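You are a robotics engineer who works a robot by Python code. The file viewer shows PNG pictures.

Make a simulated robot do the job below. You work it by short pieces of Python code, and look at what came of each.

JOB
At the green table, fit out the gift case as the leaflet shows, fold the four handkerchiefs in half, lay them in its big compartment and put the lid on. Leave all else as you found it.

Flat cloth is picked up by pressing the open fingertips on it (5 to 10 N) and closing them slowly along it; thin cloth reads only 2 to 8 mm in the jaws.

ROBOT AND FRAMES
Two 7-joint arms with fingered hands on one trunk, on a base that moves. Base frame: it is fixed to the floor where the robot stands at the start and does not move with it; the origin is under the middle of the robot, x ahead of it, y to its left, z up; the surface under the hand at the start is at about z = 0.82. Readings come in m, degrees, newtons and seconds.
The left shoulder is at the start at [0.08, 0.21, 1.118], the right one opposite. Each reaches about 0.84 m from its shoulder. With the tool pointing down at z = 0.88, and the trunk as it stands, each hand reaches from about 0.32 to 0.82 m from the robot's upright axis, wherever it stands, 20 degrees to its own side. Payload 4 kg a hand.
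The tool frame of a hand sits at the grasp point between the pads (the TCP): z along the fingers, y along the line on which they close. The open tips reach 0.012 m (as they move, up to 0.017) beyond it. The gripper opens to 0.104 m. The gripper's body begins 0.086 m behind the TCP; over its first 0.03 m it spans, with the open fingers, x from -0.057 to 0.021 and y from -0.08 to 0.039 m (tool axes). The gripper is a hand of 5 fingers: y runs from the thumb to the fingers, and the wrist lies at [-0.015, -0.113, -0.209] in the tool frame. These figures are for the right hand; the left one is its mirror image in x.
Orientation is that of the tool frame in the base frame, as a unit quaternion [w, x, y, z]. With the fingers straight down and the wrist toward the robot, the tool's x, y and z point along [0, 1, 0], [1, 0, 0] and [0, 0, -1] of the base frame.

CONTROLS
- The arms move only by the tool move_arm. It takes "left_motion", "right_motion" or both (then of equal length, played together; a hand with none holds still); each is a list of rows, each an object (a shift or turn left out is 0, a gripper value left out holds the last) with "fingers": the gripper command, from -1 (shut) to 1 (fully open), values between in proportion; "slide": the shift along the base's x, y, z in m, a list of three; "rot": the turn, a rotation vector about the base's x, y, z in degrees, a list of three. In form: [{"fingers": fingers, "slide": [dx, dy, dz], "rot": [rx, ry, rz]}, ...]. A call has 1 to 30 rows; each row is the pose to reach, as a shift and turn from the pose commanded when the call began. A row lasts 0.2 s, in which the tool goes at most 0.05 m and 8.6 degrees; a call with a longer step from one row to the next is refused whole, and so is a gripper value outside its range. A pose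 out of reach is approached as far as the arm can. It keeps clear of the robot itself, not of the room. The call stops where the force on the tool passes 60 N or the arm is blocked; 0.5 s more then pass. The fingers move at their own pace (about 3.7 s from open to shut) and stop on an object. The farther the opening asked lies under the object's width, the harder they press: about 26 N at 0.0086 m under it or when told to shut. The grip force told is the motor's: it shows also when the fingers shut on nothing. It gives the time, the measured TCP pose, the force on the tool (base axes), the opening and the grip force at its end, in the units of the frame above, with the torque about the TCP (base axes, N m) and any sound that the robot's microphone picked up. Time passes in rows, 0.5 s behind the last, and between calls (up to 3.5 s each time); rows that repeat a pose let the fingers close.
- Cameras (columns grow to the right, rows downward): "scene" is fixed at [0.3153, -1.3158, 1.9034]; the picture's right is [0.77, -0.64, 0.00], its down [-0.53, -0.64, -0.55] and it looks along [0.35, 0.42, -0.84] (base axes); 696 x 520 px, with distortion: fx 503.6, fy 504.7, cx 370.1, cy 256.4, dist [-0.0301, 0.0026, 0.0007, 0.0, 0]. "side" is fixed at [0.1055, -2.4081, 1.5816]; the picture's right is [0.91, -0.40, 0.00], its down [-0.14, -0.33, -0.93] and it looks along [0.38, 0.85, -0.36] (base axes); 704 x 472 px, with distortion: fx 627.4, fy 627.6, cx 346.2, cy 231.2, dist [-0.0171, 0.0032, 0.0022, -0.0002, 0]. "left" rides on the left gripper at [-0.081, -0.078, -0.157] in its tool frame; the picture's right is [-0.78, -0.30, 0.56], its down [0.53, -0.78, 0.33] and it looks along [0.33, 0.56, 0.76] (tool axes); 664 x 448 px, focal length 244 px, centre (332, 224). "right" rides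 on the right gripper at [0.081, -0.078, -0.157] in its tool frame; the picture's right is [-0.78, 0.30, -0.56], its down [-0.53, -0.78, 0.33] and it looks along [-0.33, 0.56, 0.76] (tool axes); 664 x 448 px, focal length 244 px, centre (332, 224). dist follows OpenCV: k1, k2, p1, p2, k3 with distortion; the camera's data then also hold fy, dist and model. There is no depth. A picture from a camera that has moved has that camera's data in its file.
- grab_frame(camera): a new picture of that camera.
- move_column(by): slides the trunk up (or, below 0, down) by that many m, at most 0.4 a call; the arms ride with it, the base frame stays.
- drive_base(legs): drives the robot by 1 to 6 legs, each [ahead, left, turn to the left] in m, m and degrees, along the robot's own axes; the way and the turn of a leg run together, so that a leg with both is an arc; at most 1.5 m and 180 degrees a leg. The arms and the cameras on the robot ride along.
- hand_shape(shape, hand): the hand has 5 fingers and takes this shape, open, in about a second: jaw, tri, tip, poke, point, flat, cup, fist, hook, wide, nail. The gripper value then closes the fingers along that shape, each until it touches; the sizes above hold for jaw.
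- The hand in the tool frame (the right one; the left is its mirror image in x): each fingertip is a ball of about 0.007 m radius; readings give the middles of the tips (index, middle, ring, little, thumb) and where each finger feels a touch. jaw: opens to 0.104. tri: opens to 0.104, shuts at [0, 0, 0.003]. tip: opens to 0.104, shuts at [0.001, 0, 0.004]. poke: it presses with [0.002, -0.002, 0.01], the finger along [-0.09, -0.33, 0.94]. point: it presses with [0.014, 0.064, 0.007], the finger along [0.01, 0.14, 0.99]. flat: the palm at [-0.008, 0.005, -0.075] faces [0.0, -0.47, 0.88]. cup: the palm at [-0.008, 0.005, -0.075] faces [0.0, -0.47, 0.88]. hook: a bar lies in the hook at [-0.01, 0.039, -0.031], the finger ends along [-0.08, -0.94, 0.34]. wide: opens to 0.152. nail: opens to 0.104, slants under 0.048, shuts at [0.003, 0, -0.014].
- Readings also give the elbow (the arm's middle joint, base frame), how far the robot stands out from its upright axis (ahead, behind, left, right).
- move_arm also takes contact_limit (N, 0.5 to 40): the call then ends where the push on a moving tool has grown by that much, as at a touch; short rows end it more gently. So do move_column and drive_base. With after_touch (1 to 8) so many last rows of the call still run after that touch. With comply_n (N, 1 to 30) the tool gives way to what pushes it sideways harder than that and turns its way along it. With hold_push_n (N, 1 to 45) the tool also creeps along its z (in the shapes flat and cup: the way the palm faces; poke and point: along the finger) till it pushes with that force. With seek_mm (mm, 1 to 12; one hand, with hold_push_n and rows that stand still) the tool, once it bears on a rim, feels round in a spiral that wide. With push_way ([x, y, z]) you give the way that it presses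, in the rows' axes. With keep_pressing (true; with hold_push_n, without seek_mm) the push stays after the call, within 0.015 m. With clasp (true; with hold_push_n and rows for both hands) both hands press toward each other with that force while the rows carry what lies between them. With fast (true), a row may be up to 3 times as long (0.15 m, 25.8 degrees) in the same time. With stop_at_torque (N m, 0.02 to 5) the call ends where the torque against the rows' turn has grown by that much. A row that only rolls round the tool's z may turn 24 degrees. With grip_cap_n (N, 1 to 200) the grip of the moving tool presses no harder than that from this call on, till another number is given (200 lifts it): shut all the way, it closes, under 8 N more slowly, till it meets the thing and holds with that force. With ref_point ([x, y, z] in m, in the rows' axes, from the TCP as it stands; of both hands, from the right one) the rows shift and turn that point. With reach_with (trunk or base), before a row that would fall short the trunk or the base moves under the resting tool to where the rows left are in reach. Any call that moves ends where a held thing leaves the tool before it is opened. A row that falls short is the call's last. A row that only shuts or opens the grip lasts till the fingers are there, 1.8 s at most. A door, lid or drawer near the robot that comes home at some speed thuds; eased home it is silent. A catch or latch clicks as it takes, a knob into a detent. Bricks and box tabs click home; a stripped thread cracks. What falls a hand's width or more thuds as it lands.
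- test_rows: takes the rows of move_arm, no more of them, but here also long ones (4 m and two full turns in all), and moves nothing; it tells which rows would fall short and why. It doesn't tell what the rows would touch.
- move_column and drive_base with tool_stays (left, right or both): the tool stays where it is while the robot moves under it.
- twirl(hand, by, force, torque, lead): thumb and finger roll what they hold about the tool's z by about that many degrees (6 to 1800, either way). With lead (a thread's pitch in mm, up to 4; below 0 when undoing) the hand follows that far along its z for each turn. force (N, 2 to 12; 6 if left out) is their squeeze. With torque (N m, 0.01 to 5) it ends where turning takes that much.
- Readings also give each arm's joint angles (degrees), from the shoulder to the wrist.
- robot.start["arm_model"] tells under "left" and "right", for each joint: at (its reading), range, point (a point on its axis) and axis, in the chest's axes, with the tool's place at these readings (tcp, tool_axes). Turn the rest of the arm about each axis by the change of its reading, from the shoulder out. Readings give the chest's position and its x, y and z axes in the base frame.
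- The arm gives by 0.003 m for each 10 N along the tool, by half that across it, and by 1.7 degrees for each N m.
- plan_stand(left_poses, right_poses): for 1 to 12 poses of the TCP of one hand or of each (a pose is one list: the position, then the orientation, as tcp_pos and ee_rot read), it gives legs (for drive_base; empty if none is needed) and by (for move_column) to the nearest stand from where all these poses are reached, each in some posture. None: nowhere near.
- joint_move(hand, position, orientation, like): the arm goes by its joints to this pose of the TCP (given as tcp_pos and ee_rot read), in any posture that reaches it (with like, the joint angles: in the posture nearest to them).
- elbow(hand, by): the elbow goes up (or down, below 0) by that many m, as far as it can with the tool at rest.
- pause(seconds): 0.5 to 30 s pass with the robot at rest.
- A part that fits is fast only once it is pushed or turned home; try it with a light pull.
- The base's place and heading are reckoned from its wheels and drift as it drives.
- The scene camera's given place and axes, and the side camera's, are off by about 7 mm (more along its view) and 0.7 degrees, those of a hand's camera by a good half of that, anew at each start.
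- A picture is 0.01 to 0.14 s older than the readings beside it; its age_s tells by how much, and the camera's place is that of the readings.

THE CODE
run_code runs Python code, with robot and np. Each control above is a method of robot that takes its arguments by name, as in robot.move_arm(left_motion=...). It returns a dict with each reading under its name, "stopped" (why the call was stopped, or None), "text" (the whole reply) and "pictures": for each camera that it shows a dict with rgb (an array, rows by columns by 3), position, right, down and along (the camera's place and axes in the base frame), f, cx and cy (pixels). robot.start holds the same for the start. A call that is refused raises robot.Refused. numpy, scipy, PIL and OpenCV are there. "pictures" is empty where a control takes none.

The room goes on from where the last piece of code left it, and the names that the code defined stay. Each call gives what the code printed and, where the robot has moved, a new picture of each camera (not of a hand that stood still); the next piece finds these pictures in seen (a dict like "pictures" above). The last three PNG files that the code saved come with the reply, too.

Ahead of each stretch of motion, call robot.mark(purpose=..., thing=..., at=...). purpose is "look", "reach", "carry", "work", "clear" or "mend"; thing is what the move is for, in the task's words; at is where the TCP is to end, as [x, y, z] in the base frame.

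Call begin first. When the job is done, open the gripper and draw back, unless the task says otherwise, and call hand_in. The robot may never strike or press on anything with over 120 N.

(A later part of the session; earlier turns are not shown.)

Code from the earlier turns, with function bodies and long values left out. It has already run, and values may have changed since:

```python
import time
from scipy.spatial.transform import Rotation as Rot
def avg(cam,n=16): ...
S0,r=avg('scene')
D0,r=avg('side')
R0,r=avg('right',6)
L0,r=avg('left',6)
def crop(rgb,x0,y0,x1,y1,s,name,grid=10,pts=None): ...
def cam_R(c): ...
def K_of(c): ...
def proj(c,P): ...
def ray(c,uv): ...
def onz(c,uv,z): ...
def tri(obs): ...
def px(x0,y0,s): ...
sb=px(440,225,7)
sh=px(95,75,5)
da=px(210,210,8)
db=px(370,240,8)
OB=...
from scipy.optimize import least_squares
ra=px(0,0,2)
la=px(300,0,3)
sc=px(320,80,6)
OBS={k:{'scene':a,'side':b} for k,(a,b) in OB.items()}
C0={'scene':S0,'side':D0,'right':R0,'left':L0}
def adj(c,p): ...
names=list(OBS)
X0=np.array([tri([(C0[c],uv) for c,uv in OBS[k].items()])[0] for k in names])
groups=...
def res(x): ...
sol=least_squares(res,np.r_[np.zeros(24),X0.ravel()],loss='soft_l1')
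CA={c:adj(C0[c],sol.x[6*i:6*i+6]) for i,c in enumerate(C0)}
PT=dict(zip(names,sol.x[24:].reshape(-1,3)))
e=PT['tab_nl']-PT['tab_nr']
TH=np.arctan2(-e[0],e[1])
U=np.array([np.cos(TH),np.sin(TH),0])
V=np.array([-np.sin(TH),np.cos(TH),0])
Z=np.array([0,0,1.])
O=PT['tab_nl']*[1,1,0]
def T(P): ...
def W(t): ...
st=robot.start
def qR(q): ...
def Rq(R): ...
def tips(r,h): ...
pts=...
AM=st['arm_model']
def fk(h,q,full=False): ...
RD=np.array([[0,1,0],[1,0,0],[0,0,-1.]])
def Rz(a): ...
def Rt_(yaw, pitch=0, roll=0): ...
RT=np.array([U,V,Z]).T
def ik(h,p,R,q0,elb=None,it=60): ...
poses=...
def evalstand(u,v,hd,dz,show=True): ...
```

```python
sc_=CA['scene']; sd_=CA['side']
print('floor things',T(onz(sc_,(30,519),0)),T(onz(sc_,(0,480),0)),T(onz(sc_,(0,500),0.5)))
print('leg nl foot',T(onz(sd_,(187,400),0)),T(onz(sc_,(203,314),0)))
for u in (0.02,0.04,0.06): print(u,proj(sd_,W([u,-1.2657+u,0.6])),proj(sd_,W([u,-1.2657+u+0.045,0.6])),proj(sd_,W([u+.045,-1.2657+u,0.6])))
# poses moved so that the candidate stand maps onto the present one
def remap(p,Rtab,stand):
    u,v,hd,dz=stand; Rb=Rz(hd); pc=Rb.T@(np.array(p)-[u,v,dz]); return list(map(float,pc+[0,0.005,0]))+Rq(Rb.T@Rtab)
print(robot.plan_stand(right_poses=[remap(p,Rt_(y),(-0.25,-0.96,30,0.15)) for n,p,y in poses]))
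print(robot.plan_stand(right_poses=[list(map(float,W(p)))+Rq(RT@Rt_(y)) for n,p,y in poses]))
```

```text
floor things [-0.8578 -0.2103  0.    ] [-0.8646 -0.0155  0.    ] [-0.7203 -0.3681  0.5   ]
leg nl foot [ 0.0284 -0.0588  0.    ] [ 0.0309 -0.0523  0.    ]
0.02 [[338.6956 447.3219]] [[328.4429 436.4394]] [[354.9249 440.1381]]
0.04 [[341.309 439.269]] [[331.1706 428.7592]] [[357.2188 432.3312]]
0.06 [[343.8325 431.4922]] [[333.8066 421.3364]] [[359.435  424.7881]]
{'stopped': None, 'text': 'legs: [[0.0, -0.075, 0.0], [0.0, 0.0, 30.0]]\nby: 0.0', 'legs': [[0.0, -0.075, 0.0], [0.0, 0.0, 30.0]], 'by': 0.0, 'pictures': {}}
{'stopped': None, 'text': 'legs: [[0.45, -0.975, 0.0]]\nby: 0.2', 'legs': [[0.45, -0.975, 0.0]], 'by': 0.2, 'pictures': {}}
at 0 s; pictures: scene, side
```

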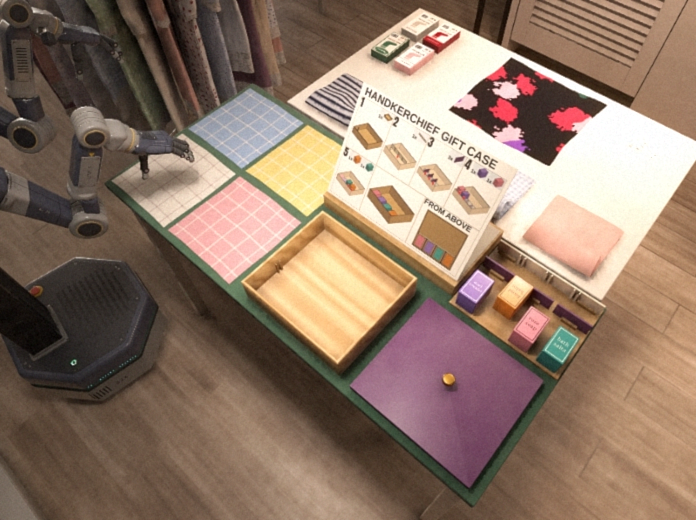

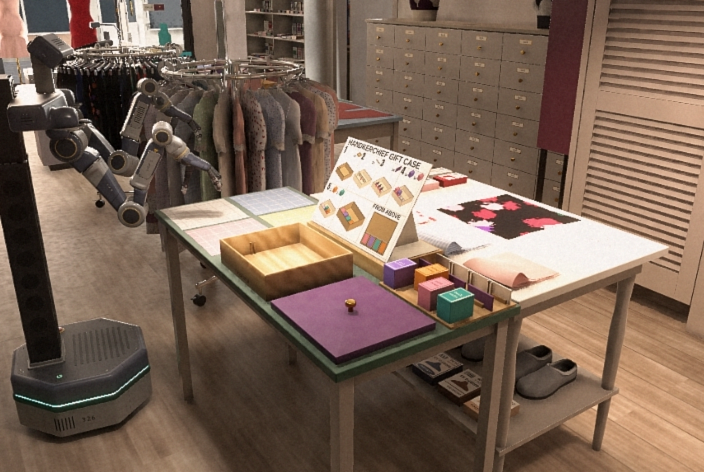

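```python
for stand in [(-0.25,-0.96,30,0.15),(-0.25,-1.0,35,0.15)]:
    print(stand)
    for n,p,y in poses:
        r=robot.plan_stand(right_poses=[remap(p,Rt_(y),stand)]); print(n,r['text'].replace('\n',' '))
```

```text
(-0.25, -0.96, 30, 0.15)
long legs: [[0.075, 0.0, 0.0]] by: 0.0
long_up legs: [[0.075, 0.0, 0.0]] by: 0.0
slot legs: [] by: 0.1
s1 legs: [] by: 0.0
s3 legs: [] by: -0.1
c1 legs: [] by: 0.0
c3 legs: [] by: 0.0
violet legs: [] by: -0.1
teal legs: [[0.0, -0.075, 0.0]] by: -0.1
cell1 legs: [] by: 0.0
cell4 legs: [] by: 0.0
knob legs: [] by: 0.0
(-0.25, -1.0, 35, 0.15)
long legs: [[0.075, 0.0, 0.0]] by: 0.0
long_up legs: [[0.075, 0.0, 0.0]] by: 0.0
slot legs: [] by: 0.1
s1 legs: [] by: 0.0
s3 legs: [] by: 0.0
c1 legs: [] by: 0.0
c3 legs: [] by: 0.0
violet legs: [] by: -0.1
teal legs: [[0.0, -0.075, 0.0]] by: 0.0
cell1 legs: [] by: 0.0
cell4 legs: [] by: 0.0
knob legs: [] by: 0.0
at 0 s; pictures: scene, side
```

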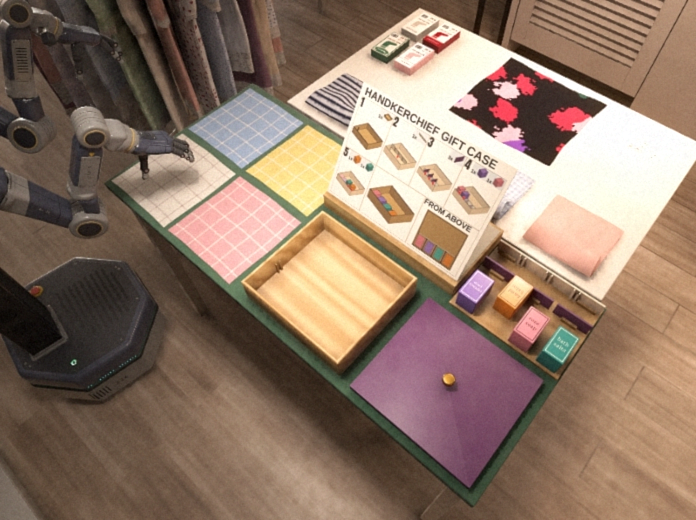

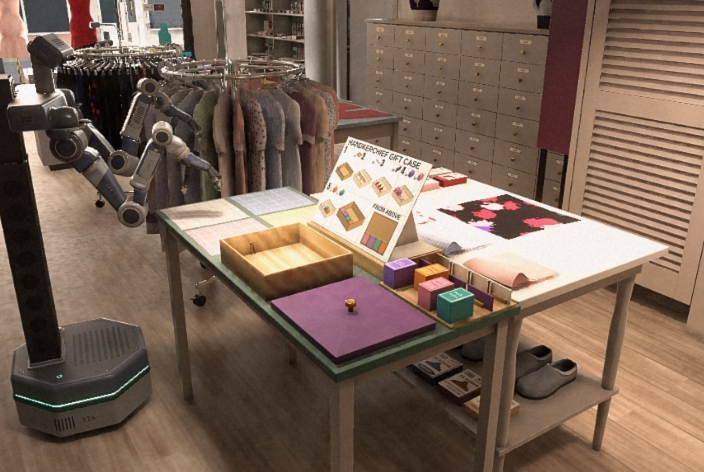

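```python
for p in [(125,261),(77,258),(157,300),(160,320),(147,350),(108,385),(40,387),(10,370)]:
    print(p,[np.round(onz(sc_,p,z)[:2],3) for z in (0.25,0.3)])
def rowsto(p0,R0_,targets,g=None):
    out=[]
    for p,R in targets:
        d={'slide':list(map(float,np.array(p)-p0)),'rot':list(map(float,np.degrees(Rot.from_matrix(R@R0_.T).as_rotvec())))}
        out.append(d)
    return out
pr=np.array(st['right_tcp_pos']);Rr=qR(st['right_ee_rot']);pl=np.array(st['left_tcp_pos']);Rl=qR(st['left_ee_rot'])
def tst(stand,seq):
    tg=[(lambda a:(a[:3],qR(a[3:])))(remap(p,Rt_(y),stand)) for p,y in seq]
    r=robot.test_rows(right_motion=rowsto(pr,Rr,tg),left_motion=rowsto(pl,Rl,[((0.42,0.36,1.0),Rl)]*len(tg))); print(r['text'])
for stand in [(-0.21,-0.97,28,0.14)]:
    tst(stand,[((0.35,-1.1,1.0),10),((0.535,-1.135,0.95),0),((0.535,-1.135,0.855),0),((0.535,-1.15,0.97),0),((0.25,-1.1,0.97),0),((0.124,-0.757,0.97),0),((0.124,-0.757,0.86),0),((0.124,-0.757,0.97),0),((0.471,-1.214,0.95),0),((0.471,-1.214,0.855),0)])
    tst(stand,[((0.471,-1.214,0.95),0),((0.25,-1.0,0.97),45),((0.07,-0.81,0.97),90),((0.07,-0.81,0.86),90),((0.07,-0.665,0.86),90),((0.07,-0.81,0.97),90),((0.375,-1.225,0.97),90),((0.375,-1.225,0.875),90),((0.07,-0.628,0.88),90)])
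```

```text
(125, 261) [array([0.245, 0.091]), array([0.247, 0.049])]
(77, 258) [array([0.104, 0.226]), array([0.111, 0.18 ])]
(157, 300) [array([ 0.263, -0.145]), array([ 0.264, -0.181])]
(160, 320) [array([ 0.233, -0.227]), array([ 0.236, -0.259])]
(147, 350) [array([ 0.144, -0.302]), array([ 0.149, -0.333])]
(108, 385) [array([-0.016, -0.333]), array([-0.006, -0.362])]
(40, 387) [array([-0.2  , -0.192]), array([-0.184, -0.226])]
(10, 370) [array([-0.259, -0.066]), array([-0.242, -0.103])]
every row is in reach
left fingertips at the last pose, as now bent (base frame): [[0.477, 0.355, 0.997], [0.478, 0.372, 0.996], [0.479, 0.389, 1.0], [0.476, 0.404, 1.019], [0.36, 0.361, 0.999]]
right fingertips at the last pose, as now bent (base frame): [[0.54, -0.551, 0.713], [0.533, -0.567, 0.712], [0.525, -0.582, 0.716], [0.516, -0.594, 0.735], [0.434, -0.502, 0.714]]
every row is in reach
left fingertips at the last pose, as now bent (base frame): [[0.477, 0.355, 0.997], [0.478, 0.372, 0.996], [0.479, 0.389, 1.0], [0.476, 0.404, 1.019], [0.36, 0.361, 0.999]]
right fingertips at the last pose, as now bent (base frame): [[0.429, 0.23, 0.738], [0.444, 0.223, 0.737], [0.459, 0.215, 0.741], [0.471, 0.206, 0.76], [0.379, 0.124, 0.739]]
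at 0 s; pictures: scene, side
```

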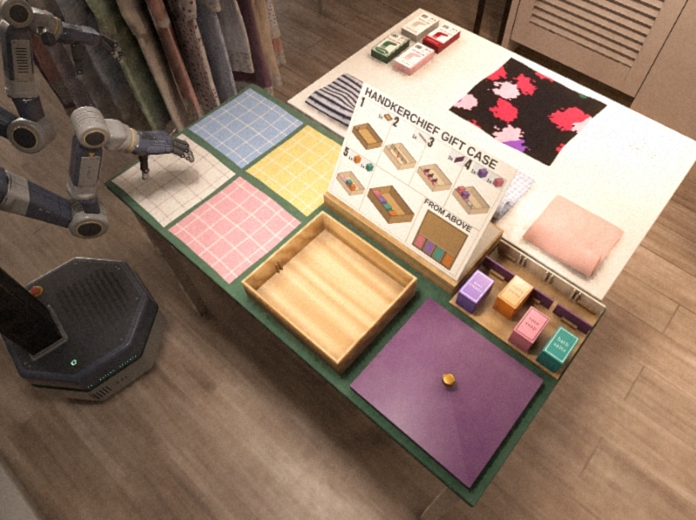

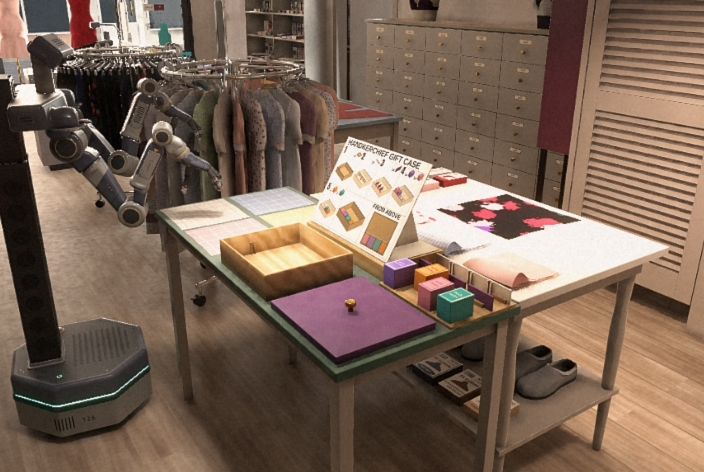

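```python
robot.mark(purpose='reach',thing='long divider of the gift case',at=list(map(float,W([0.535,-1.135,0.855]))))
r=robot.move_column(by=0.14); print(r['text'])
tgt=W([-0.21,-0.97,0])[:2]; p1=np.array([0.14,-0.696]); th=np.degrees(TH)+28-0.1
ch=tgt-p1; h=np.radians(th/2); tw=(Rz(-th/2-0.1)[:2,:2]@ch)*h/np.sin(h)
legs=[[float(p1[0]),float(p1[1]-0.005),0.0],[float(tw[0]),float(tw[1]),float(th)]]; print(legs,tgt)
r=robot.drive_base(legs=legs); print(r['text']); S=r
```

```text
time: 2.3
left_tcp_pos: [0.4936, 0.0521, 1.1753]
left_ee_rot: [-0.001, 0.706, 0.708, -0.001]
left_contact_force: [1.3, -0.2, 1.4]
left_ft_torque: [-0.16, 0.29, 0.18]
left_gripper_width: 0.1036
left_grip_force: 0.2
left_shape: jaw
left_fingertips: [[-0.0054, 0.0583, 0.0037], [0.0107, 0.0584, 0.0052], [0.0279, 0.0601, 0.0002], [0.0425, 0.0569, -0.0188], [0.0, -0.0597, 0.0019]]
left_joint angles: [-46.9, 65.5, 26.3, 100.4, -45.2, -115.3, -9.5]
left_elbow: [0.255, 0.01, 1.118]
right_tcp_pos: [0.4839, -0.2815, 1.0729]
right_ee_rot: [-0.002, 0.707, 0.707, -0.001]
right_contact_force: [1.3, -1.6, -0.6]
right_ft_torque: [0.3, 0.03, 0.03]
right_gripper_width: 0.1036
right_grip_force: 0.1
right_shape: jaw
right_fingertips: [[0.0062, 0.0582, 0.0028], [-0.0109, 0.0587, 0.0039], [-0.0278, 0.0592, -0.0003], [-0.0431, 0.0568, -0.0191], [0.0002, -0.0588, 0.0018]]
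right_joint angles: [11.8, 38.9, 5.8, 112.3, 7.5, -115.3, -12.0]
right_elbow: [0.25, -0.243, 1.012]
trunk travel left (down, up): [-0.633, 0.207]
robot x, y, heading: [-0.0001, 0.0053, 0.1]
stands out: [0.57, 0.27, 0.3, 0.34]
chest position: [0.0034, -0.0013, 1.2582]
chest axes: [[1.0, 0.0, -0.0027], [0.0, 1.0, 0.001], [0.0027, -0.001, 1.0]]
[[0.14, -0.701, 0.0], [0.010394665031445401, -0.43522071702442494, 37.31561828259958]] [ 0.2872 -1.0976]
time: 8.9
left_tcp_pos: [0.6322, -0.7643, 1.1763]
left_ee_rot: [0.0, 0.454, 0.891, -0.002]
left_contact_force: [1.0, -0.2, 1.1]
left_ft_torque: [0.14, 0.22, 0.23]
left_gripper_width: 0.1036
left_grip_force: 0.1
left_shape: jaw
left_fingertips: [[-0.0054, 0.0583, 0.0037], [0.0107, 0.0584, 0.0052], [0.0279, 0.0601, 0.0002], [0.0425, 0.0569, -0.0188], [0.0, -0.0597, 0.0019]]
left_joint angles: [-46.8, 65.6, 26.3, 100.5, -45.2, -115.4, -9.7]
left_elbow: [0.466, -0.939, 1.118]
right_tcp_pos: [0.8198, -1.0404, 1.0742]
right_ee_rot: [0.0, 0.455, 0.891, -0.001]
right_contact_force: [1.8, -2.2, -0.8]
right_ft_torque: [0.28, 0.24, 0.03]
right_gripper_width: 0.1036
right_grip_force: 0.1
right_shape: jaw
right_fingertips: [[0.0062, 0.0582, 0.0028], [-0.0109, 0.0587, 0.0039], [-0.0278, 0.0592, -0.0003], [-0.0431, 0.0568, -0.0191], [0.0002, -0.0588, 0.0018]]
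right_joint angles: [11.6, 38.9, 5.7, 112.4, 7.4, -115.4, -11.9]
right_elbow: [0.61, -1.148, 1.012]
trunk travel left (down, up): [-0.633, 0.207]
robot x, y, heading: [0.2661, -1.0985, 35.9]
stands out: [0.57, 0.27, 0.3, 0.34]
chest position: [0.267, -1.0956, 1.2582]
chest axes: [[0.8101, 0.5863, -0.0021], [-0.5863, 0.8101, -0.0003], [0.0015, 0.0015, 1.0]]
at 9 s; pictures: scene, right, left, side
```

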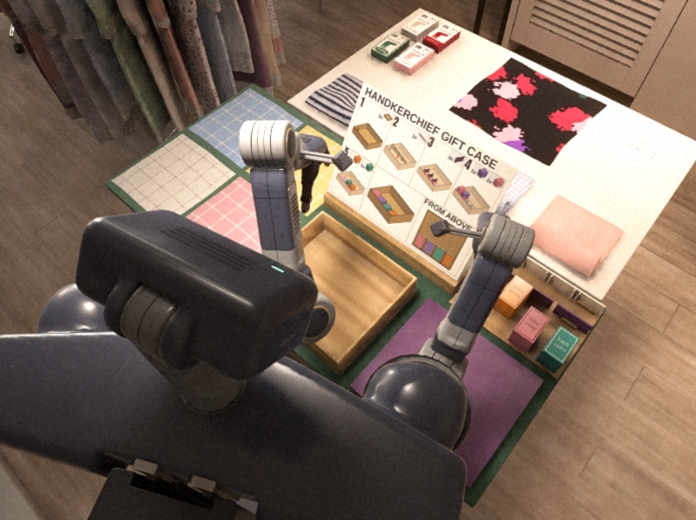

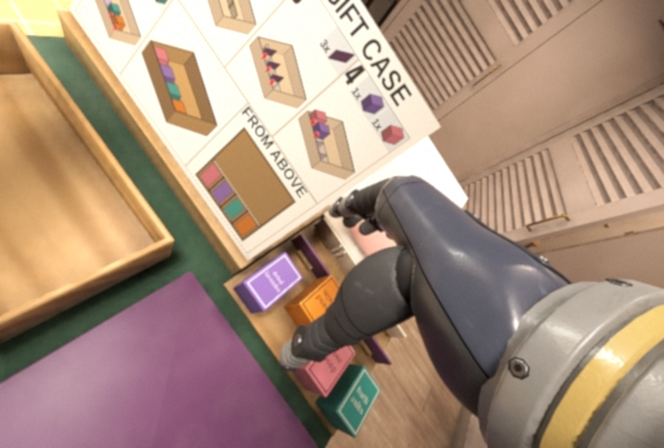

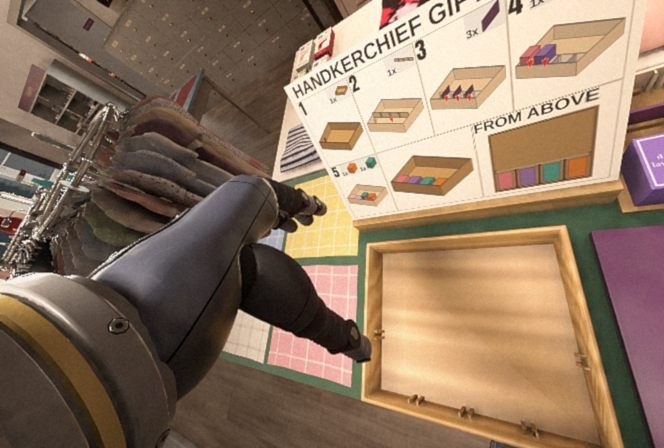

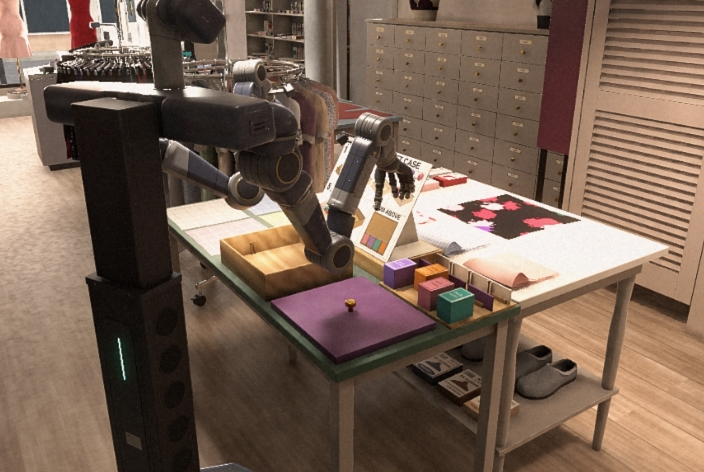

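```python
L1,_=avg('left',12); R1,_=avg('right',8); D1,_=avg('side',6); S1,_=avg('scene',6); S_A=S
crop(L1,350,210,630,448,5,'a.png')
crop(L1,280,0,640,240,4,'b.png')
crop(R1,140,190,420,448,5,'c.png')
```

```text
at 9 s; pictures: a.png, b.png, c.png
```

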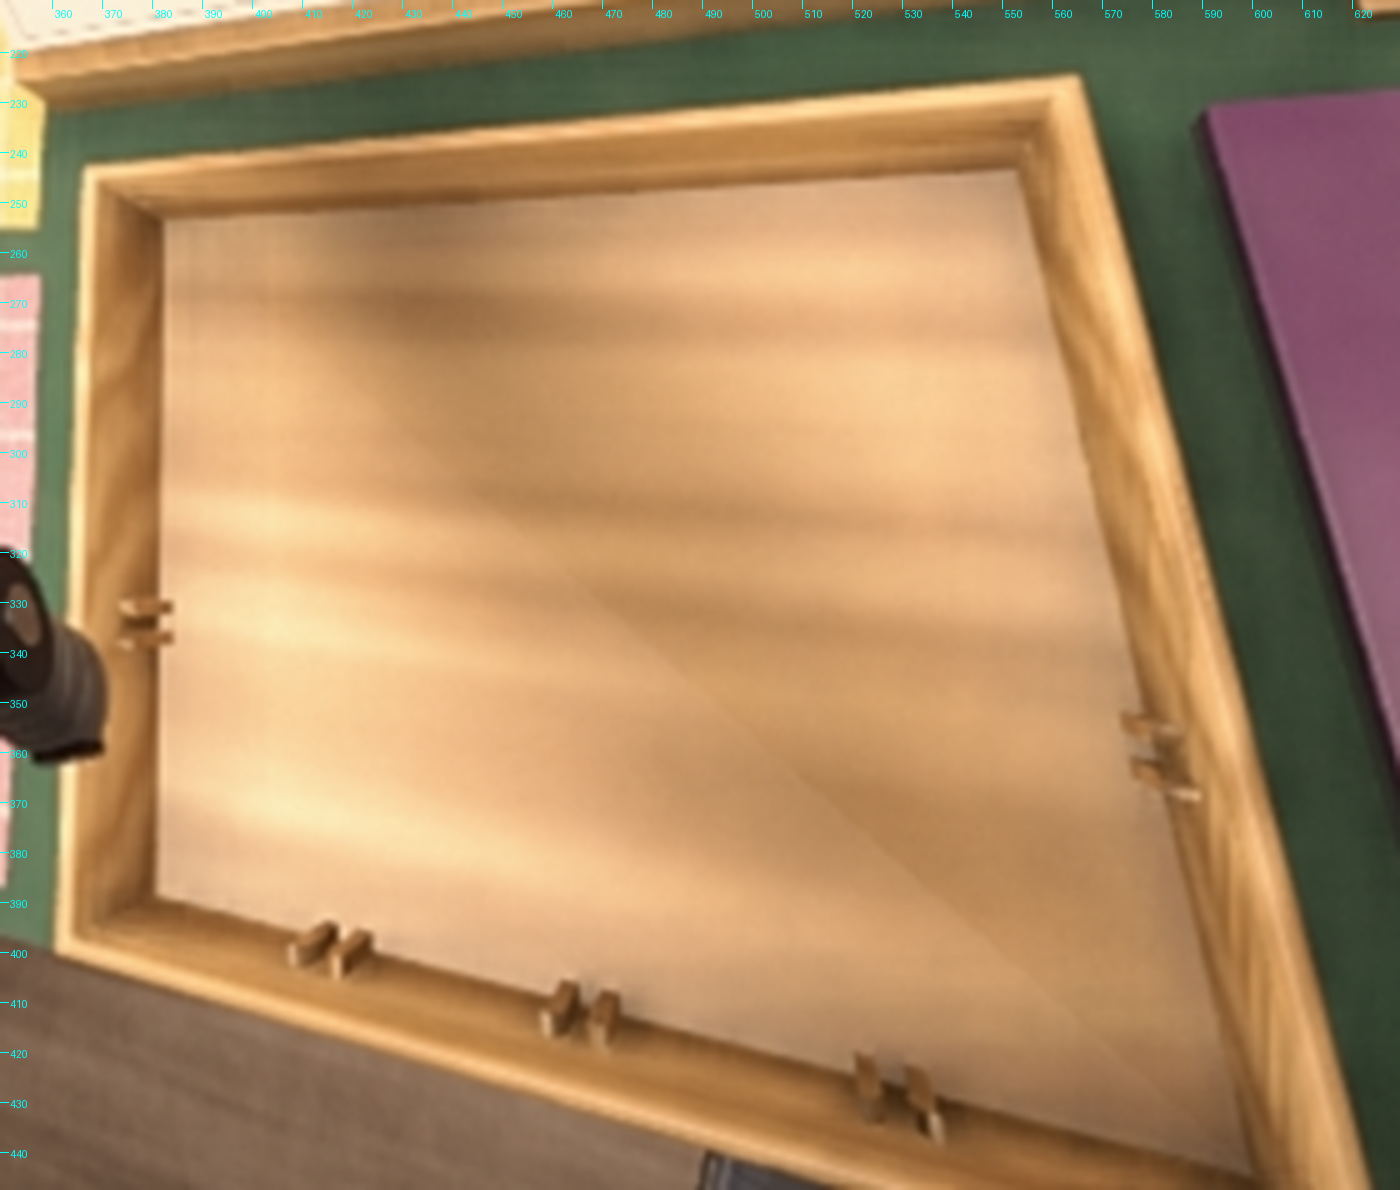

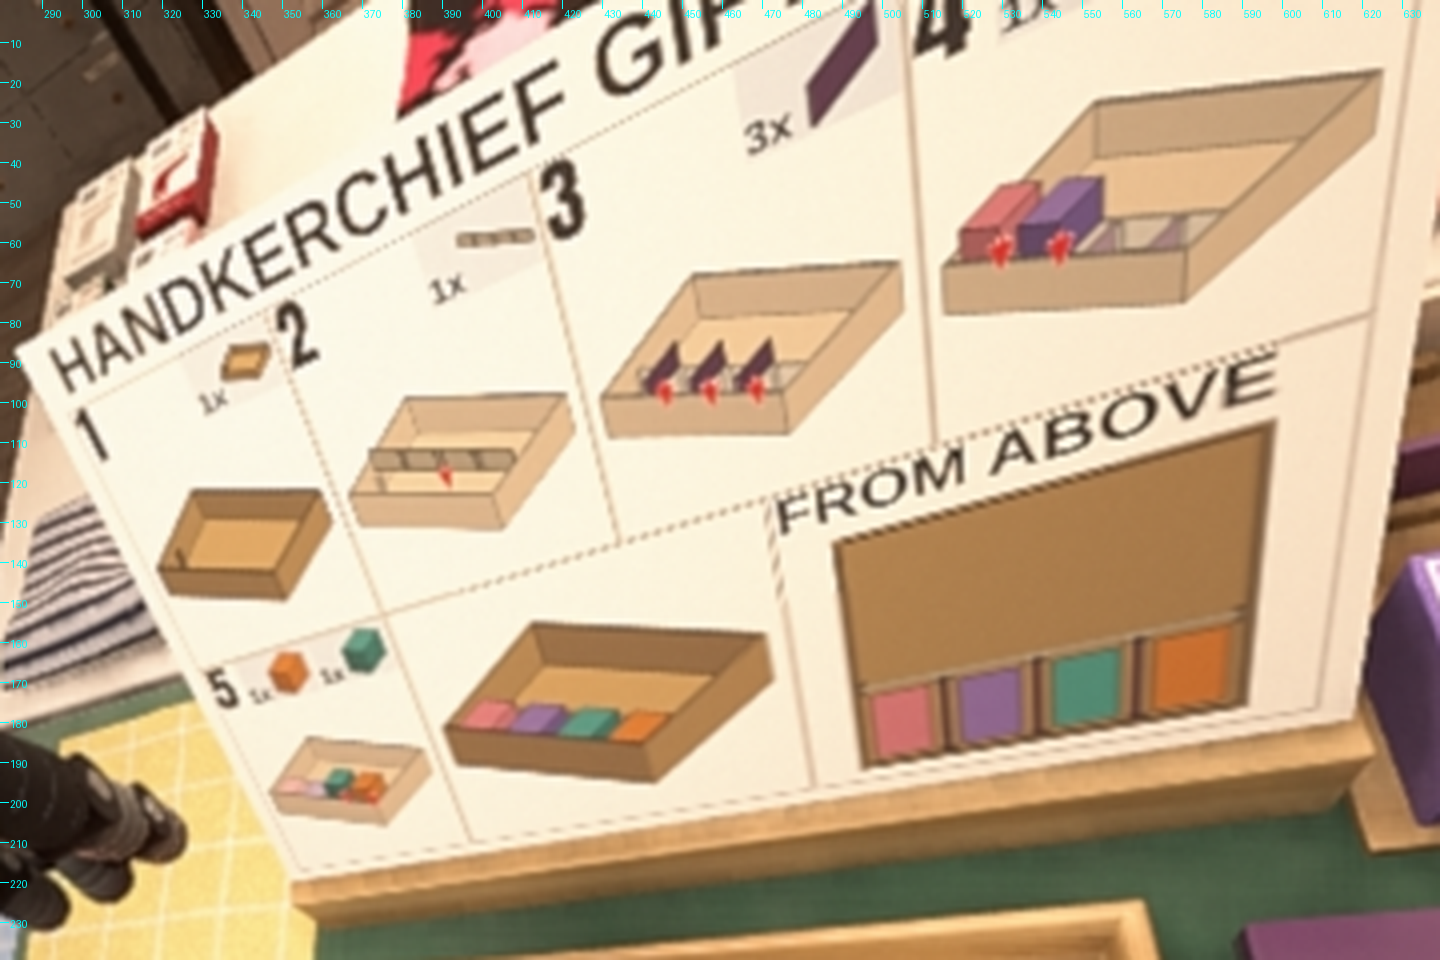

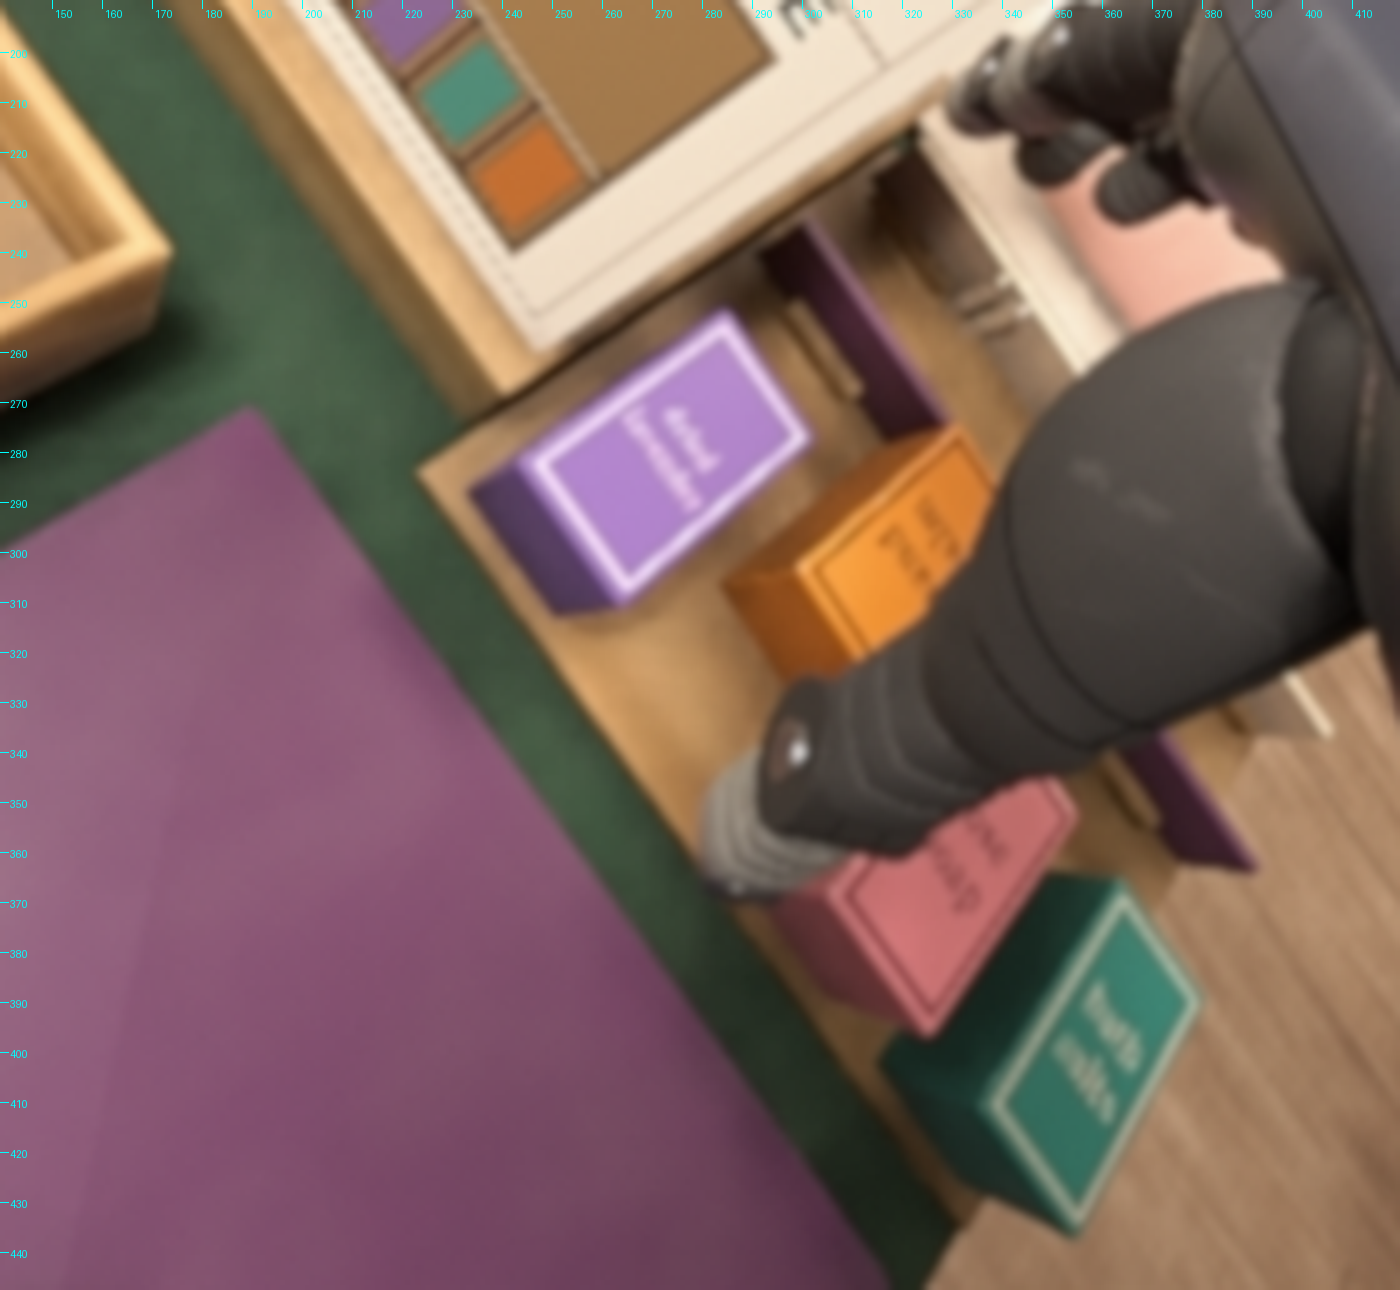

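```python
VIEWS={'scene':(S0,'scene',None),'side':(D0,'side',None),'right':(R0,'right',0),'left':(L0,'left',0),'L1':(L1,'left',1),'R1':(R1,'right',1)}
STC={0:np.zeros(3),1:np.array([0.2661,-1.0985,0])}
def add(view,f,d):
    for k,v in d.items(): OBS.setdefault(k,{})[view]=f(*v)
l1=px(350,210,5); r1=px(140,190,5); l1b=px(280,0,4)
add('L1',l1,{'case_fl':(84,166),'case_fr':(1081,74),'case_nl':(54,953),'floor_fl':(163,219),'lid_fl':(1206,106),'rib2':(128,606),'rib1':(126,644)})
add('L1',l1b,{'leaf_tl':(12,348),'leaf_br':(1355,718),'stand_nl':(292,903)})
add('R1',r1,{'case_fr':(174,250),'lid_fl':(251,406),'tray_nl':(415,471),'v_nl':(518,458),'v_fl':(727,308),'v_fr':(815,440),'v_nr':(622,607),'o_nl':(793,566),'o_fl':(958,425),'k_fr':(1079,815),'k_nr':(929,1039),'t_nl':(982,1106),'t_fl':(1121,881),'t_fr':(1204,1000),'t_nr':(1077,1239),'long_r':(1331,735),'s1_l':(810,223),'s3_r':(1255,868),'leaf_br':(538,355)})
def corr(c,kind,stand,par,pv=None):
    if stand is None: return adj(c,par[kind])
    Rc=cam_R(c).T; m=par[kind]
    d=adj(c,np.r_[Rc@m[:3],Rc@m[3:]])
    if pv is not None: d=adj(d,pv)
    if stand:
        s=par[stand]; Rm=Rot.from_rotvec([0,0,s[2]]).as_matrix()
        d=adj(d,np.r_[Rm@(d['position']-STC[stand])+STC[stand]+[s[0],s[1],0]-d['position'],0,0,s[2]])
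    return d
def run_ba(extra=None,verbose=True):
    global PAR,CV,PT,O,U,V,TH,RT
    names=[k for k in OBS if len(OBS[k])>=2]; kinds=['scene','side','right','left']; stands=[s for s in STC if s]; hv=[v for v in VIEWS if VIEWS[v][2] is not None]
    n0=24+3*len(stands); n1=n0+6*len(hv)
    X0=np.array([PT[k] if k in PT else tri([(corr(*VIEWS[v],PAR),uv) for v,uv in OBS[k].items()])[0] for k in names])
    idx={v:([i for i,k in enumerate(names) if v in OBS[k]],np.array([OBS[k][v] for k in names if v in OBS[k]])) for v in VIEWS}
    gr=[[i for i,k in enumerate(names) if k[:2] in('w_','p_','b_','y_')],[i for i,k in enumerate(names) if k.startswith('case')],[i for i,k in enumerate(names) if k.startswith('lid')],[i for i,k in enumerate(names) if k[:2] in('v_','o_','k_','t_')],[names.index(k) for k in['tab_nr','tab_nl','tab_fl']]]
    def unpack(x):
        par={k:x[6*i:6*i+6] for i,k in enumerate(kinds)}; par.update({s:x[24+3*i:27+3*i] for i,s in enumerate(stands)})
        cs={v:corr(*VIEWS[v],par,x[n0+6*hv.index(v):n0+6*hv.index(v)+6] if v in hv else None) for v in VIEWS}
        return par,cs,x[n1:].reshape(-1,3)
    sg=np.r_[np.tile(np.r_[[.005]*3,[np.radians(.5)]*3],2),np.tile(np.r_[[.003]*3,[np.radians(.3)]*3],2),np.tile([.03,.03,.03],len(stands)),np.tile(np.r_[[.0006]*3,[np.radians(.1)]*3],len(hv))]
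    def res(x):
        par,cs,X=unpack(x); r=[x[:n1]/sg]
        for v,(ii,uv) in idx.items():
            if len(ii): r.append(((proj(cs[v],X[ii])-uv)/0.4).ravel())
        for g in gr: r.append((X[g,2]-X[g,2].mean())/0.0004)
        if extra: r.append(extra(par,cs,dict(zip(names,X))))
        return np.concatenate(r)
    x0=np.r_[np.concatenate([PAR[k] for k in kinds]),np.concatenate([PAR[s] for s in stands]),np.zeros(6*len(hv)),X0.ravel()]
    sol=least_squares(res,x0,loss='soft_l1',f_scale=1.5,x_scale='jac',max_nfev=40)
    PAR,CV,X=unpack(sol.x); PT.update(dict(zip(names,X)))
    e=(PT['case_nl']-PT['case_nr'])+(PT['case_fl']-PT['case_fr'])+(PT['tab_nl']-PT['tab_nr']); TH=np.arctan2(-e[0],e[1])
    U=np.array([np.cos(TH),np.sin(TH),0]);V=np.array([-np.sin(TH),np.cos(TH),0]);O=PT['tab_nl']*[1,1,0];RT=np.array([U,V,Z]).T
    if verbose:
        print('TH',np.degrees(TH),'rms',np.sqrt(np.mean(sol.fun**2)))
        for k in kinds: print(k,PAR[k][:3],np.degrees(PAR[k][3:]))
        for s in stands: print('stand',s,PAR[s][:2],np.degrees(PAR[s][2]))
        for v,(ii,uv) in idx.items():
            if len(ii):
                e=np.linalg.norm(proj(CV[v],X[ii])-uv,axis=1); print(v,round(e.mean(),2),[(names[i],round(a,1)) for i,a in zip(ii,e) if a>1.0])
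PAR={k:np.zeros(6) for k in ['scene','side','right','left']}; PAR[1]=np.zeros(3)
t=time.time(); run_ba(); print(time.time()-t)
for k in PT:
    if k[:2] not in('w_','p_','b_','y_'): print(k,T(PT[k]))
zf=PT['floor_fl'][2]; zr=(PT['rib1'][2]+PT['rib2'][2])/2
for n,p in {'fl':(163,219),'fr':(1018,168),'nl':(155,896),'nr':(1256,1176),'Lfar':(172,606),'Lnear':(173,638),'Rfar':(1121,719),'Rnear':(1131,767),'a':(329,922),'a2':(364,930),'b':(570,982),'b2':(610,991),'c':(862,1054),'c2':(914,1066)}.items(): print(n,T(onz(CV['L1'],l1(*p),zf)))
for p in [(128,606),(126,644),(1172,730),(1186,794),(297,955),(337,967),(549,1023),(598,1037),(875,1108),(934,1128)]: print(T(onz(CV['L1'],l1(*p),zr)))
```

```text
TH 9.483337327676578 rms 0.4996462001629721
scene [-0.0049  0.0018  0.002 ] [-0.688   0.3275 -0.1324]
side [ 0.0009 -0.0004  0.0041] [-0.1774  0.1287  0.1268]
right [ 0.0026 -0.0008  0.0043] [0.2575 0.3686 0.0427]
left [-0.0003  0.0035  0.0005] [-0.3596  0.1869 -0.0035]
stand 1 [ 0.006  -0.0002] 0.1112499157276582
scene 0.23 []
side 0.28 [('b_fr', np.float64(1.1))]
right 0.15 []
left 0.15 []
L1 0.2 []
R1 0.23 []
1.8581666946411133
case_nl [ 0.0219 -0.5856  0.8953]
case_fl [ 0.295  -0.5855  0.8953]
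case_fr [ 0.296  -0.8892  0.8954]
case_nr [ 0.0217 -0.8895  0.8954]
lid_nl [ 0.0173 -0.9259  0.8387]
lid_fl [ 0.3006 -0.9253  0.8388]
lid_fr [ 0.3002 -1.2401  0.8388]
lid_nr [ 0.0168 -1.2404  0.8388]
knob [ 0.1593 -1.0822  0.8626]
tab_nr [-0.0009 -1.2663  0.818 ]
tab_nl [0.     0.     0.8181]
tab_fl [0.565  0.0028 0.8181]
v_nl [ 0.3361 -0.9787  0.8856]
v_fl [ 0.4136 -0.9788  0.8856]
v_fr [ 0.4123 -1.0278  0.8858]
v_nr [ 0.3354 -1.0275  0.8858]
o_nl [ 0.3832 -1.0529  0.8857]
o_fl [ 0.4598 -1.0566  0.8857]
o_fr [ 0.4581 -1.1059  0.8857]
o_nr [ 0.3809 -1.1028  0.8857]
k_nl [ 0.335  -1.1277  0.8857]
k_fl [ 0.4131 -1.1266  0.8857]
k_fr [ 0.4131 -1.1761  0.8858]
k_nr [ 0.335  -1.1765  0.8858]
t_nl [ 0.3363 -1.2018  0.8859]
t_fl [ 0.4121 -1.2014  0.8859]
t_fr [ 0.4123 -1.2501  0.8857]
t_nr [ 0.3364 -1.2502  0.8856]
long_r [ 0.5347 -1.2589  0.8679]
long_l [ 0.5341 -0.9704  0.8669]
s1_l [ 0.4699 -0.9711  0.8662]
s2_r [ 0.4703 -1.1586  0.8653]
s3_l [ 0.4688 -1.171   0.869 ]
s3_r [ 0.4702 -1.2593  0.8658]
tray_nl [ 0.329  -0.9657  0.8245]
tray_nr [ 0.3308 -1.2615  0.823 ]
rib1 [ 0.1167 -0.596   0.8677]
rib2 [ 0.1296 -0.5963  0.8671]
floor_fl [ 0.2891 -0.5924  0.8268]
leaf_tl [ 0.5108 -0.5363  1.1342]
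leaf_tr [ 0.5134 -0.9577  1.134 ]
leaf_br [ 0.3607 -0.9575  0.8755]
stand_fr [ 0.564  -0.9614  0.8663]
stand_nl [ 0.351  -0.5326  0.8638]
fl [ 0.2892 -0.5918  0.8268]
fr [ 0.2884 -0.8824  0.8268]
nl [ 0.0283 -0.5922  0.8268]
nr [ 0.0292 -0.8829  0.8268]
Lfar [ 0.1295 -0.5978  0.8268]
Lnear [ 0.1178 -0.5984  0.8268]
Rfar [ 0.1297 -0.8771  0.8268]
Rnear [ 0.1179 -0.8769  0.8268]
a [ 0.0339 -0.6569  0.8268]
a2 [ 0.0341 -0.6688  0.8268]
b [ 0.034  -0.7319  0.8268]
b2 [ 0.0342 -0.743   0.8268]
c [ 0.0342 -0.8057  0.8268]
c2 [ 0.0344 -0.8173  0.8268]
[ 0.1297 -0.5969  0.8674]
[ 0.1166 -0.5964  0.8674]
[ 0.1306 -0.8804  0.8674]
[ 0.1164 -0.8802  0.8674]
[ 0.0323 -0.6582  0.8674]
[ 0.0319 -0.6709  0.8674]
[ 0.0322 -0.7313  0.8674]
[ 0.032  -0.7438  0.8674]
[ 0.0327 -0.8066  0.8674]
[ 0.0318 -0.8183  0.8674]
at 9 s; pictures: none, as the robot has not moved
```

```python
from scipy.spatial.transform import Slerp
from scipy.interpolate import BSpline
STAND=1
def w2r(P,R=None):   # true world -> reckoned frame of this stand
    s=PAR[STAND]; Rm=Rot.from_rotvec([0,0,s[2]]).as_matrix(); p=Rm.T@(np.array(P)-STC[STAND]-[s[0],s[1],0])+STC[STAND]
    return p if R is None else (p,Rm.T@R)
def r2w(p,R=None):
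    s=PAR[STAND]; Rm=Rot.from_rotvec([0,0,s[2]]).as_matrix(); P=Rm@(np.array(p)-STC[STAND])+STC[STAND]+[s[0],s[1],0]
    return P if R is None else (P,Rm@R)
def t2r(t,R): return w2r(W(t),RT@R)
def r2t(p,R): P,Rw=r2w(p,R); return T(P),RT.T@Rw
def meas(h,r=None): r=r or S; return np.array(r[h+'_tcp_pos']),qR(r[h+'_ee_rot'])
CMD={h:meas(h) for h in('left','right')}
def ypr(R):
    a=Rot.from_matrix(R@RD.T).as_euler('ZYX',degrees=True); return a
def show(h,r=None):
    r=r or S; p,R=r2t(*meas(h,r)); pc,Rc=r2t(*CMD[h])
    print(h,'tcp',p,'yaw,aboutV,aboutU',ypr(R).round(2),'cmd',pc,ypr(Rc).round(2),'F',(RT.T@r[h+'_contact_force']).round(1),'M',(RT.T@r[h+'_ft_torque']).round(2),'w',r[h+'_gripper_width'],'grip',r[h+'_grip_force'])
def gval(w): return float(np.clip(w/0.052-1,-1,1))
def curve(h,wps,rnd=0.04):
    P=[CMD[h][0]]; Rs=[CMD[h][1]]
    for p,R in wps: a,b=t2r(p,R); P.append(a); Rs.append(b)
    P=np.array(P); rv=np.array([Rot.from_matrix(R@Rs[0].T).as_rotvec() for R in Rs])
    Q=np.c_[P-P[0],rv*0.333]
    nrm=lambda d:max(np.linalg.norm(d[:3]),np.linalg.norm(d[3:]),1e-9)
    pts=[Q[0]]
    for i in range(1,len(Q)-1):
        a,b=Q[i-1]-Q[i],Q[i+1]-Q[i]; rr=rnd[i-1] if np.ndim(rnd) else rnd
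        A=Q[i]+a*min(0.5,rr/nrm(a)); B=Q[i]+b*min(0.5,rr/nrm(b))
        pts+=[(1-t)**2*A+2*t*(1-t)*Q[i]+t*t*B for t in np.linspace(0,1,12)]
    pts.append(Q[-1]); pts=np.array(pts); s=np.r_[0,np.cumsum([nrm(d) for d in np.diff(pts,axis=0)])]
    return pts,s
def prof(n,ein=2,eout=3):
    v=np.minimum(np.minimum((np.arange(n)+1)/(ein+1),(n-np.arange(n))/(eout+1)),1); return np.cumsum(v)/v.sum()
def mkrows(mv,step=0.04,rnd=0.04,ein=2,eout=3,n=None,g=None,hold=0):
    cs={h:curve(h,w,rnd) for h,w in mv.items()}; L=max(s[-1] for _,s in cs.values())
    if n is None:
        n=1
        while L*np.diff(np.r_[0,prof(n,ein,eout)]).max()>step: n+=1
    f=np.r_[prof(n,ein,eout),np.ones(hold)]; out={}
    for h,(pts,s) in cs.items():
        q=np.array([np.interp(f*s[-1],s,pts[:,j]) for j in range(6)]).T
        rows=[{'slide':list(map(float,a[:3])),'rot':list(map(float,np.degrees(a[3:]/0.333)))} for a in q]
        gg=g.get(h) if isinstance(g,dict) else g
        if gg is not None:
            k0,gv=gg if isinstance(gg,tuple) else (0,gg)
            for rw in rows[k0:]: rw['fingers']=gv
        out[h+'_motion']=rows
    return out
def run(rows,quiet=False,**kw):
    global S
    r=robot.move_arm(**rows,**kw); S=r
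    for h in('left','right'):
        if h+'_motion' in rows:
            l=rows[h+'_motion'][-1]; p,R=CMD[h]
            if r['stopped'] or 'hold_push_n' in kw or 'comply_n' in kw: CMD[h]=meas(h)
            else: CMD[h]=(p+l.get('slide',[0,0,0]),Rot.from_rotvec(np.radians(l.get('rot',[0,0,0]))).as_matrix()@R)
            if not quiet: show(h)
    std=('time','left_','right_','trunk travel','robot x','stands out','chest ')
    ex=[l for l in r['text'].split('\n') if not l.startswith(std) or 'touch' in l]
    print('t',r['time'],'rows',len(list(rows.values())[0]),'stopped:',r['stopped'],ex)
    return r
def go(mv,step=0.04,rnd=0.04,ein=2,eout=3,n=None,g=None,hold=0,test=False,**kw):
    rows=mkrows(mv,step,rnd,ein,eout,n,g,hold)
    if test: print(len(list(rows.values())[0]),robot.test_rows(**rows)['text'].split('\n')[0:3]); return
    return run(rows,**kw)
def mark(p,t,at): robot.mark(purpose=p,thing=t,at=list(map(float,w2r(W(at)))))
show('left');show('right')
mv={'right':[((0.42,-1.11,1.02),Rt_(8)),((0.5344,-1.14,0.96),Rt_(0)),((0.5344,-1.14,0.905),Rt_(0))],'left':[((0.05,-0.55,1.176),Rt_(12)),((-0.03,-0.42,1.14),Rt_(0))]}
tr=robot.test_rows(**mkrows(mv))['text']; print(tr)
if tr.startswith('every row'):
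    mark('reach','long divider',(0.5344,-1.14,0.905))
    S=robot.hand_shape(shape='tri',hand='right'); print(S['right_fingertips'])
    go(mv,g={'right':gval(0.035)},step=0.035); print(S['text'])
```

```text
left tcp [ 0.1902 -0.6984  1.1763] yaw,aboutV,aboutU [26.63  0.2  -0.1 ] cmd [ 0.1902 -0.6984  1.1763] [26.63  0.2  -0.1 ] F [ 1.  -0.4  1.1] M [0.17 0.19 0.23] w 0.1036 grip 0.1
right tcp [ 0.3304 -1.0013  1.0742] yaw,aboutV,aboutU [26.52  0.1  -0.05] cmd [ 0.3304 -1.0013  1.0742] [26.52  0.1  -0.05] F [ 1.4 -2.5 -0.8] M [0.32 0.19 0.03] w 0.1036 grip 0.1
every row is in reach
left fingertips at the last pose, as now bent (base frame): [[0.428, -0.523, 1.137], [0.426, -0.506, 1.136], [0.424, -0.489, 1.14], [0.419, -0.475, 1.159], [0.311, -0.536, 1.138]]
right fingertips at the last pose, as now bent (base frame): [[1.1, -1.13, 0.902], [1.104, -1.146, 0.901], [1.106, -1.163, 0.905], [1.107, -1.178, 0.924], [0.985, -1.155, 0.903]]
[[0.0085, 0.0582, 0.0034], [-0.0089, 0.0588, 0.0033], [-0.0246, -0.0065, -0.0509], [-0.0371, -0.0091, -0.0557], [0.0002, -0.0588, 0.0018]]
left tcp [-0.0295 -0.4204  1.1405] yaw,aboutV,aboutU [ 0.12  0.01 -0.16] cmd [-0.03 -0.42  1.14] [ 0.  0. -0.] F [1.9 1.4 1. ] M [-0.35  0.3   0.  ] w 0.1036 grip 0.0
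right tcp [ 0.5349 -1.1407  0.9049] yaw,aboutV,aboutU [0.28 0.16 0.01] cmd [ 0.5344 -1.14    0.905 ] [-0.  0.  0.] F [ 0.3 -0.6  1.2] M [0.13 0.38 0.03] w 0.0364 grip 0.1
t 13.5 rows 13 stopped: None ["left joints allow a turn about the tool's z of: [30.0, -210.0]", "right joints allow a turn about the tool's z of: [80.0, -60.0]"]
time: 13.5
left_tcp_pos: [0.3701, -0.5258, 1.1405]
left_ee_rot: [0.001, 0.646, 0.763, -0.001]
left_contact_force: [1.6, 1.7, 1.0]
left_ft_torque: [-0.39, 0.24, 0.0]
left_gripper_width: 0.1036
left_grip_force: 0.0
left_shape: jaw
left_fingertips: [[-0.0054, 0.0583, 0.0037], [0.0107, 0.0584, 0.0052], [0.0279, 0.0601, 0.0002], [0.0425, 0.0569, -0.0188], [0.0, -0.0597, 0.0019]]
left_joint angles: [-4.4, 109.1, 86.9, 98.0, -76.1, -108.1, -114.9]
left_elbow: [0.459, -0.749, 1.355]
right_tcp_pos: [1.0443, -1.1446, 0.9049]
right_ee_rot: [-0.001, 0.645, 0.764, -0.001]
right_contact_force: [0.4, -0.5, 1.2]
right_ft_torque: [0.07, 0.4, 0.03]
right_gripper_width: 0.0364
right_grip_force: 0.1
right_shape: tri
right_fingertips: [[0.0087, 0.0244, 0.0037], [-0.0087, 0.0252, 0.0042], [-0.0251, -0.0072, -0.055], [-0.0362, -0.0079, -0.0623], [0.0002, -0.0262, 0.0034]]
right_joint angles: [25.0, 44.4, 11.7, 59.2, -2.4, -66.3, -9.6]
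right_elbow: [0.644, -1.18, 1.03]
left joints allow a turn about the tool's z of: [30.0, -210.0]
right joints allow a turn about the tool's z of: [80.0, -60.0]
trunk travel left (down, up): [-0.633, 0.207]
robot x, y, heading: [0.2662, -1.0985, 35.9]
stands out: [0.66, 0.27, 0.51, 0.56]
chest position: [0.2684, -1.0957, 1.2584]
chest axes: [[0.8101, 0.5862, -0.003], [-0.5862, 0.8102, 0.0003], [0.0026, 0.0015, 1.0]]
at 14 s; pictures: scene, right, left, side
```

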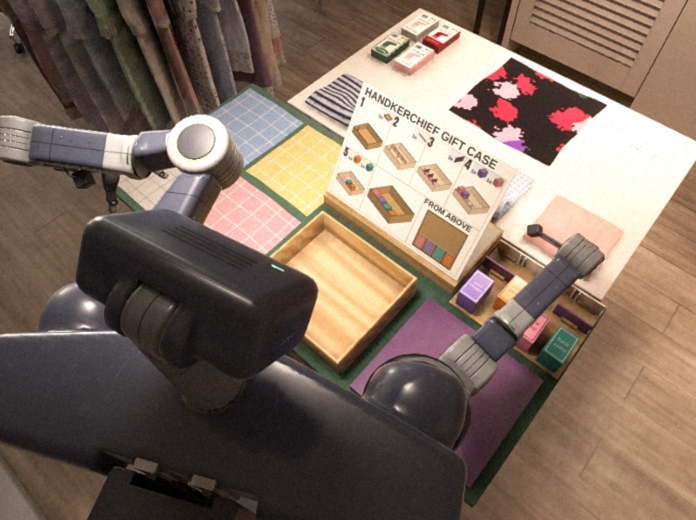

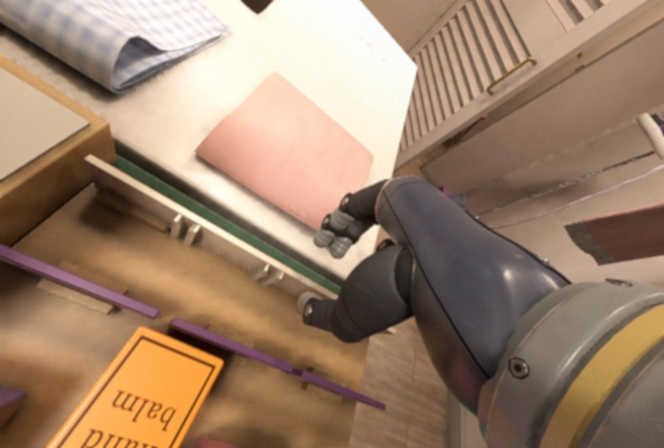

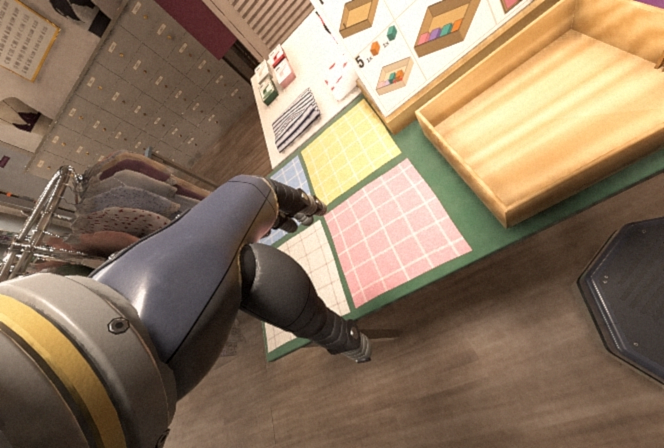

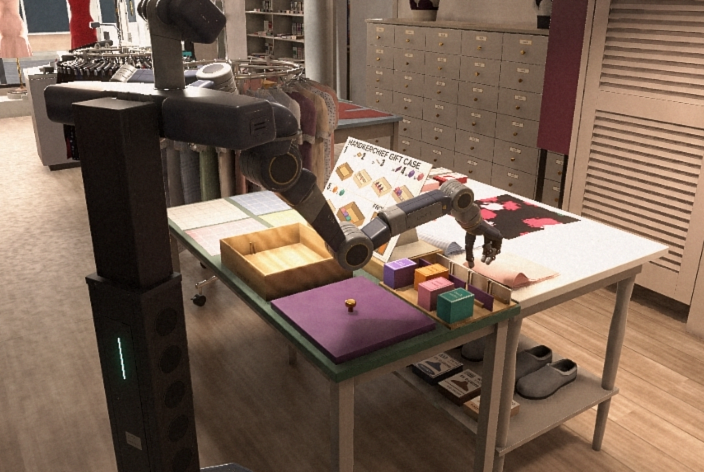

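```python
R2,_=avg('right',8); S_R2=S
crop(R2,60,130,240,280,8,'a.png')
crop(R2,220,200,400,420,6,'b.png')
crop(R2,0,230,240,400,6,'c.png')
```

```text
at 14 s; pictures: a.png, b.png, c.png
```

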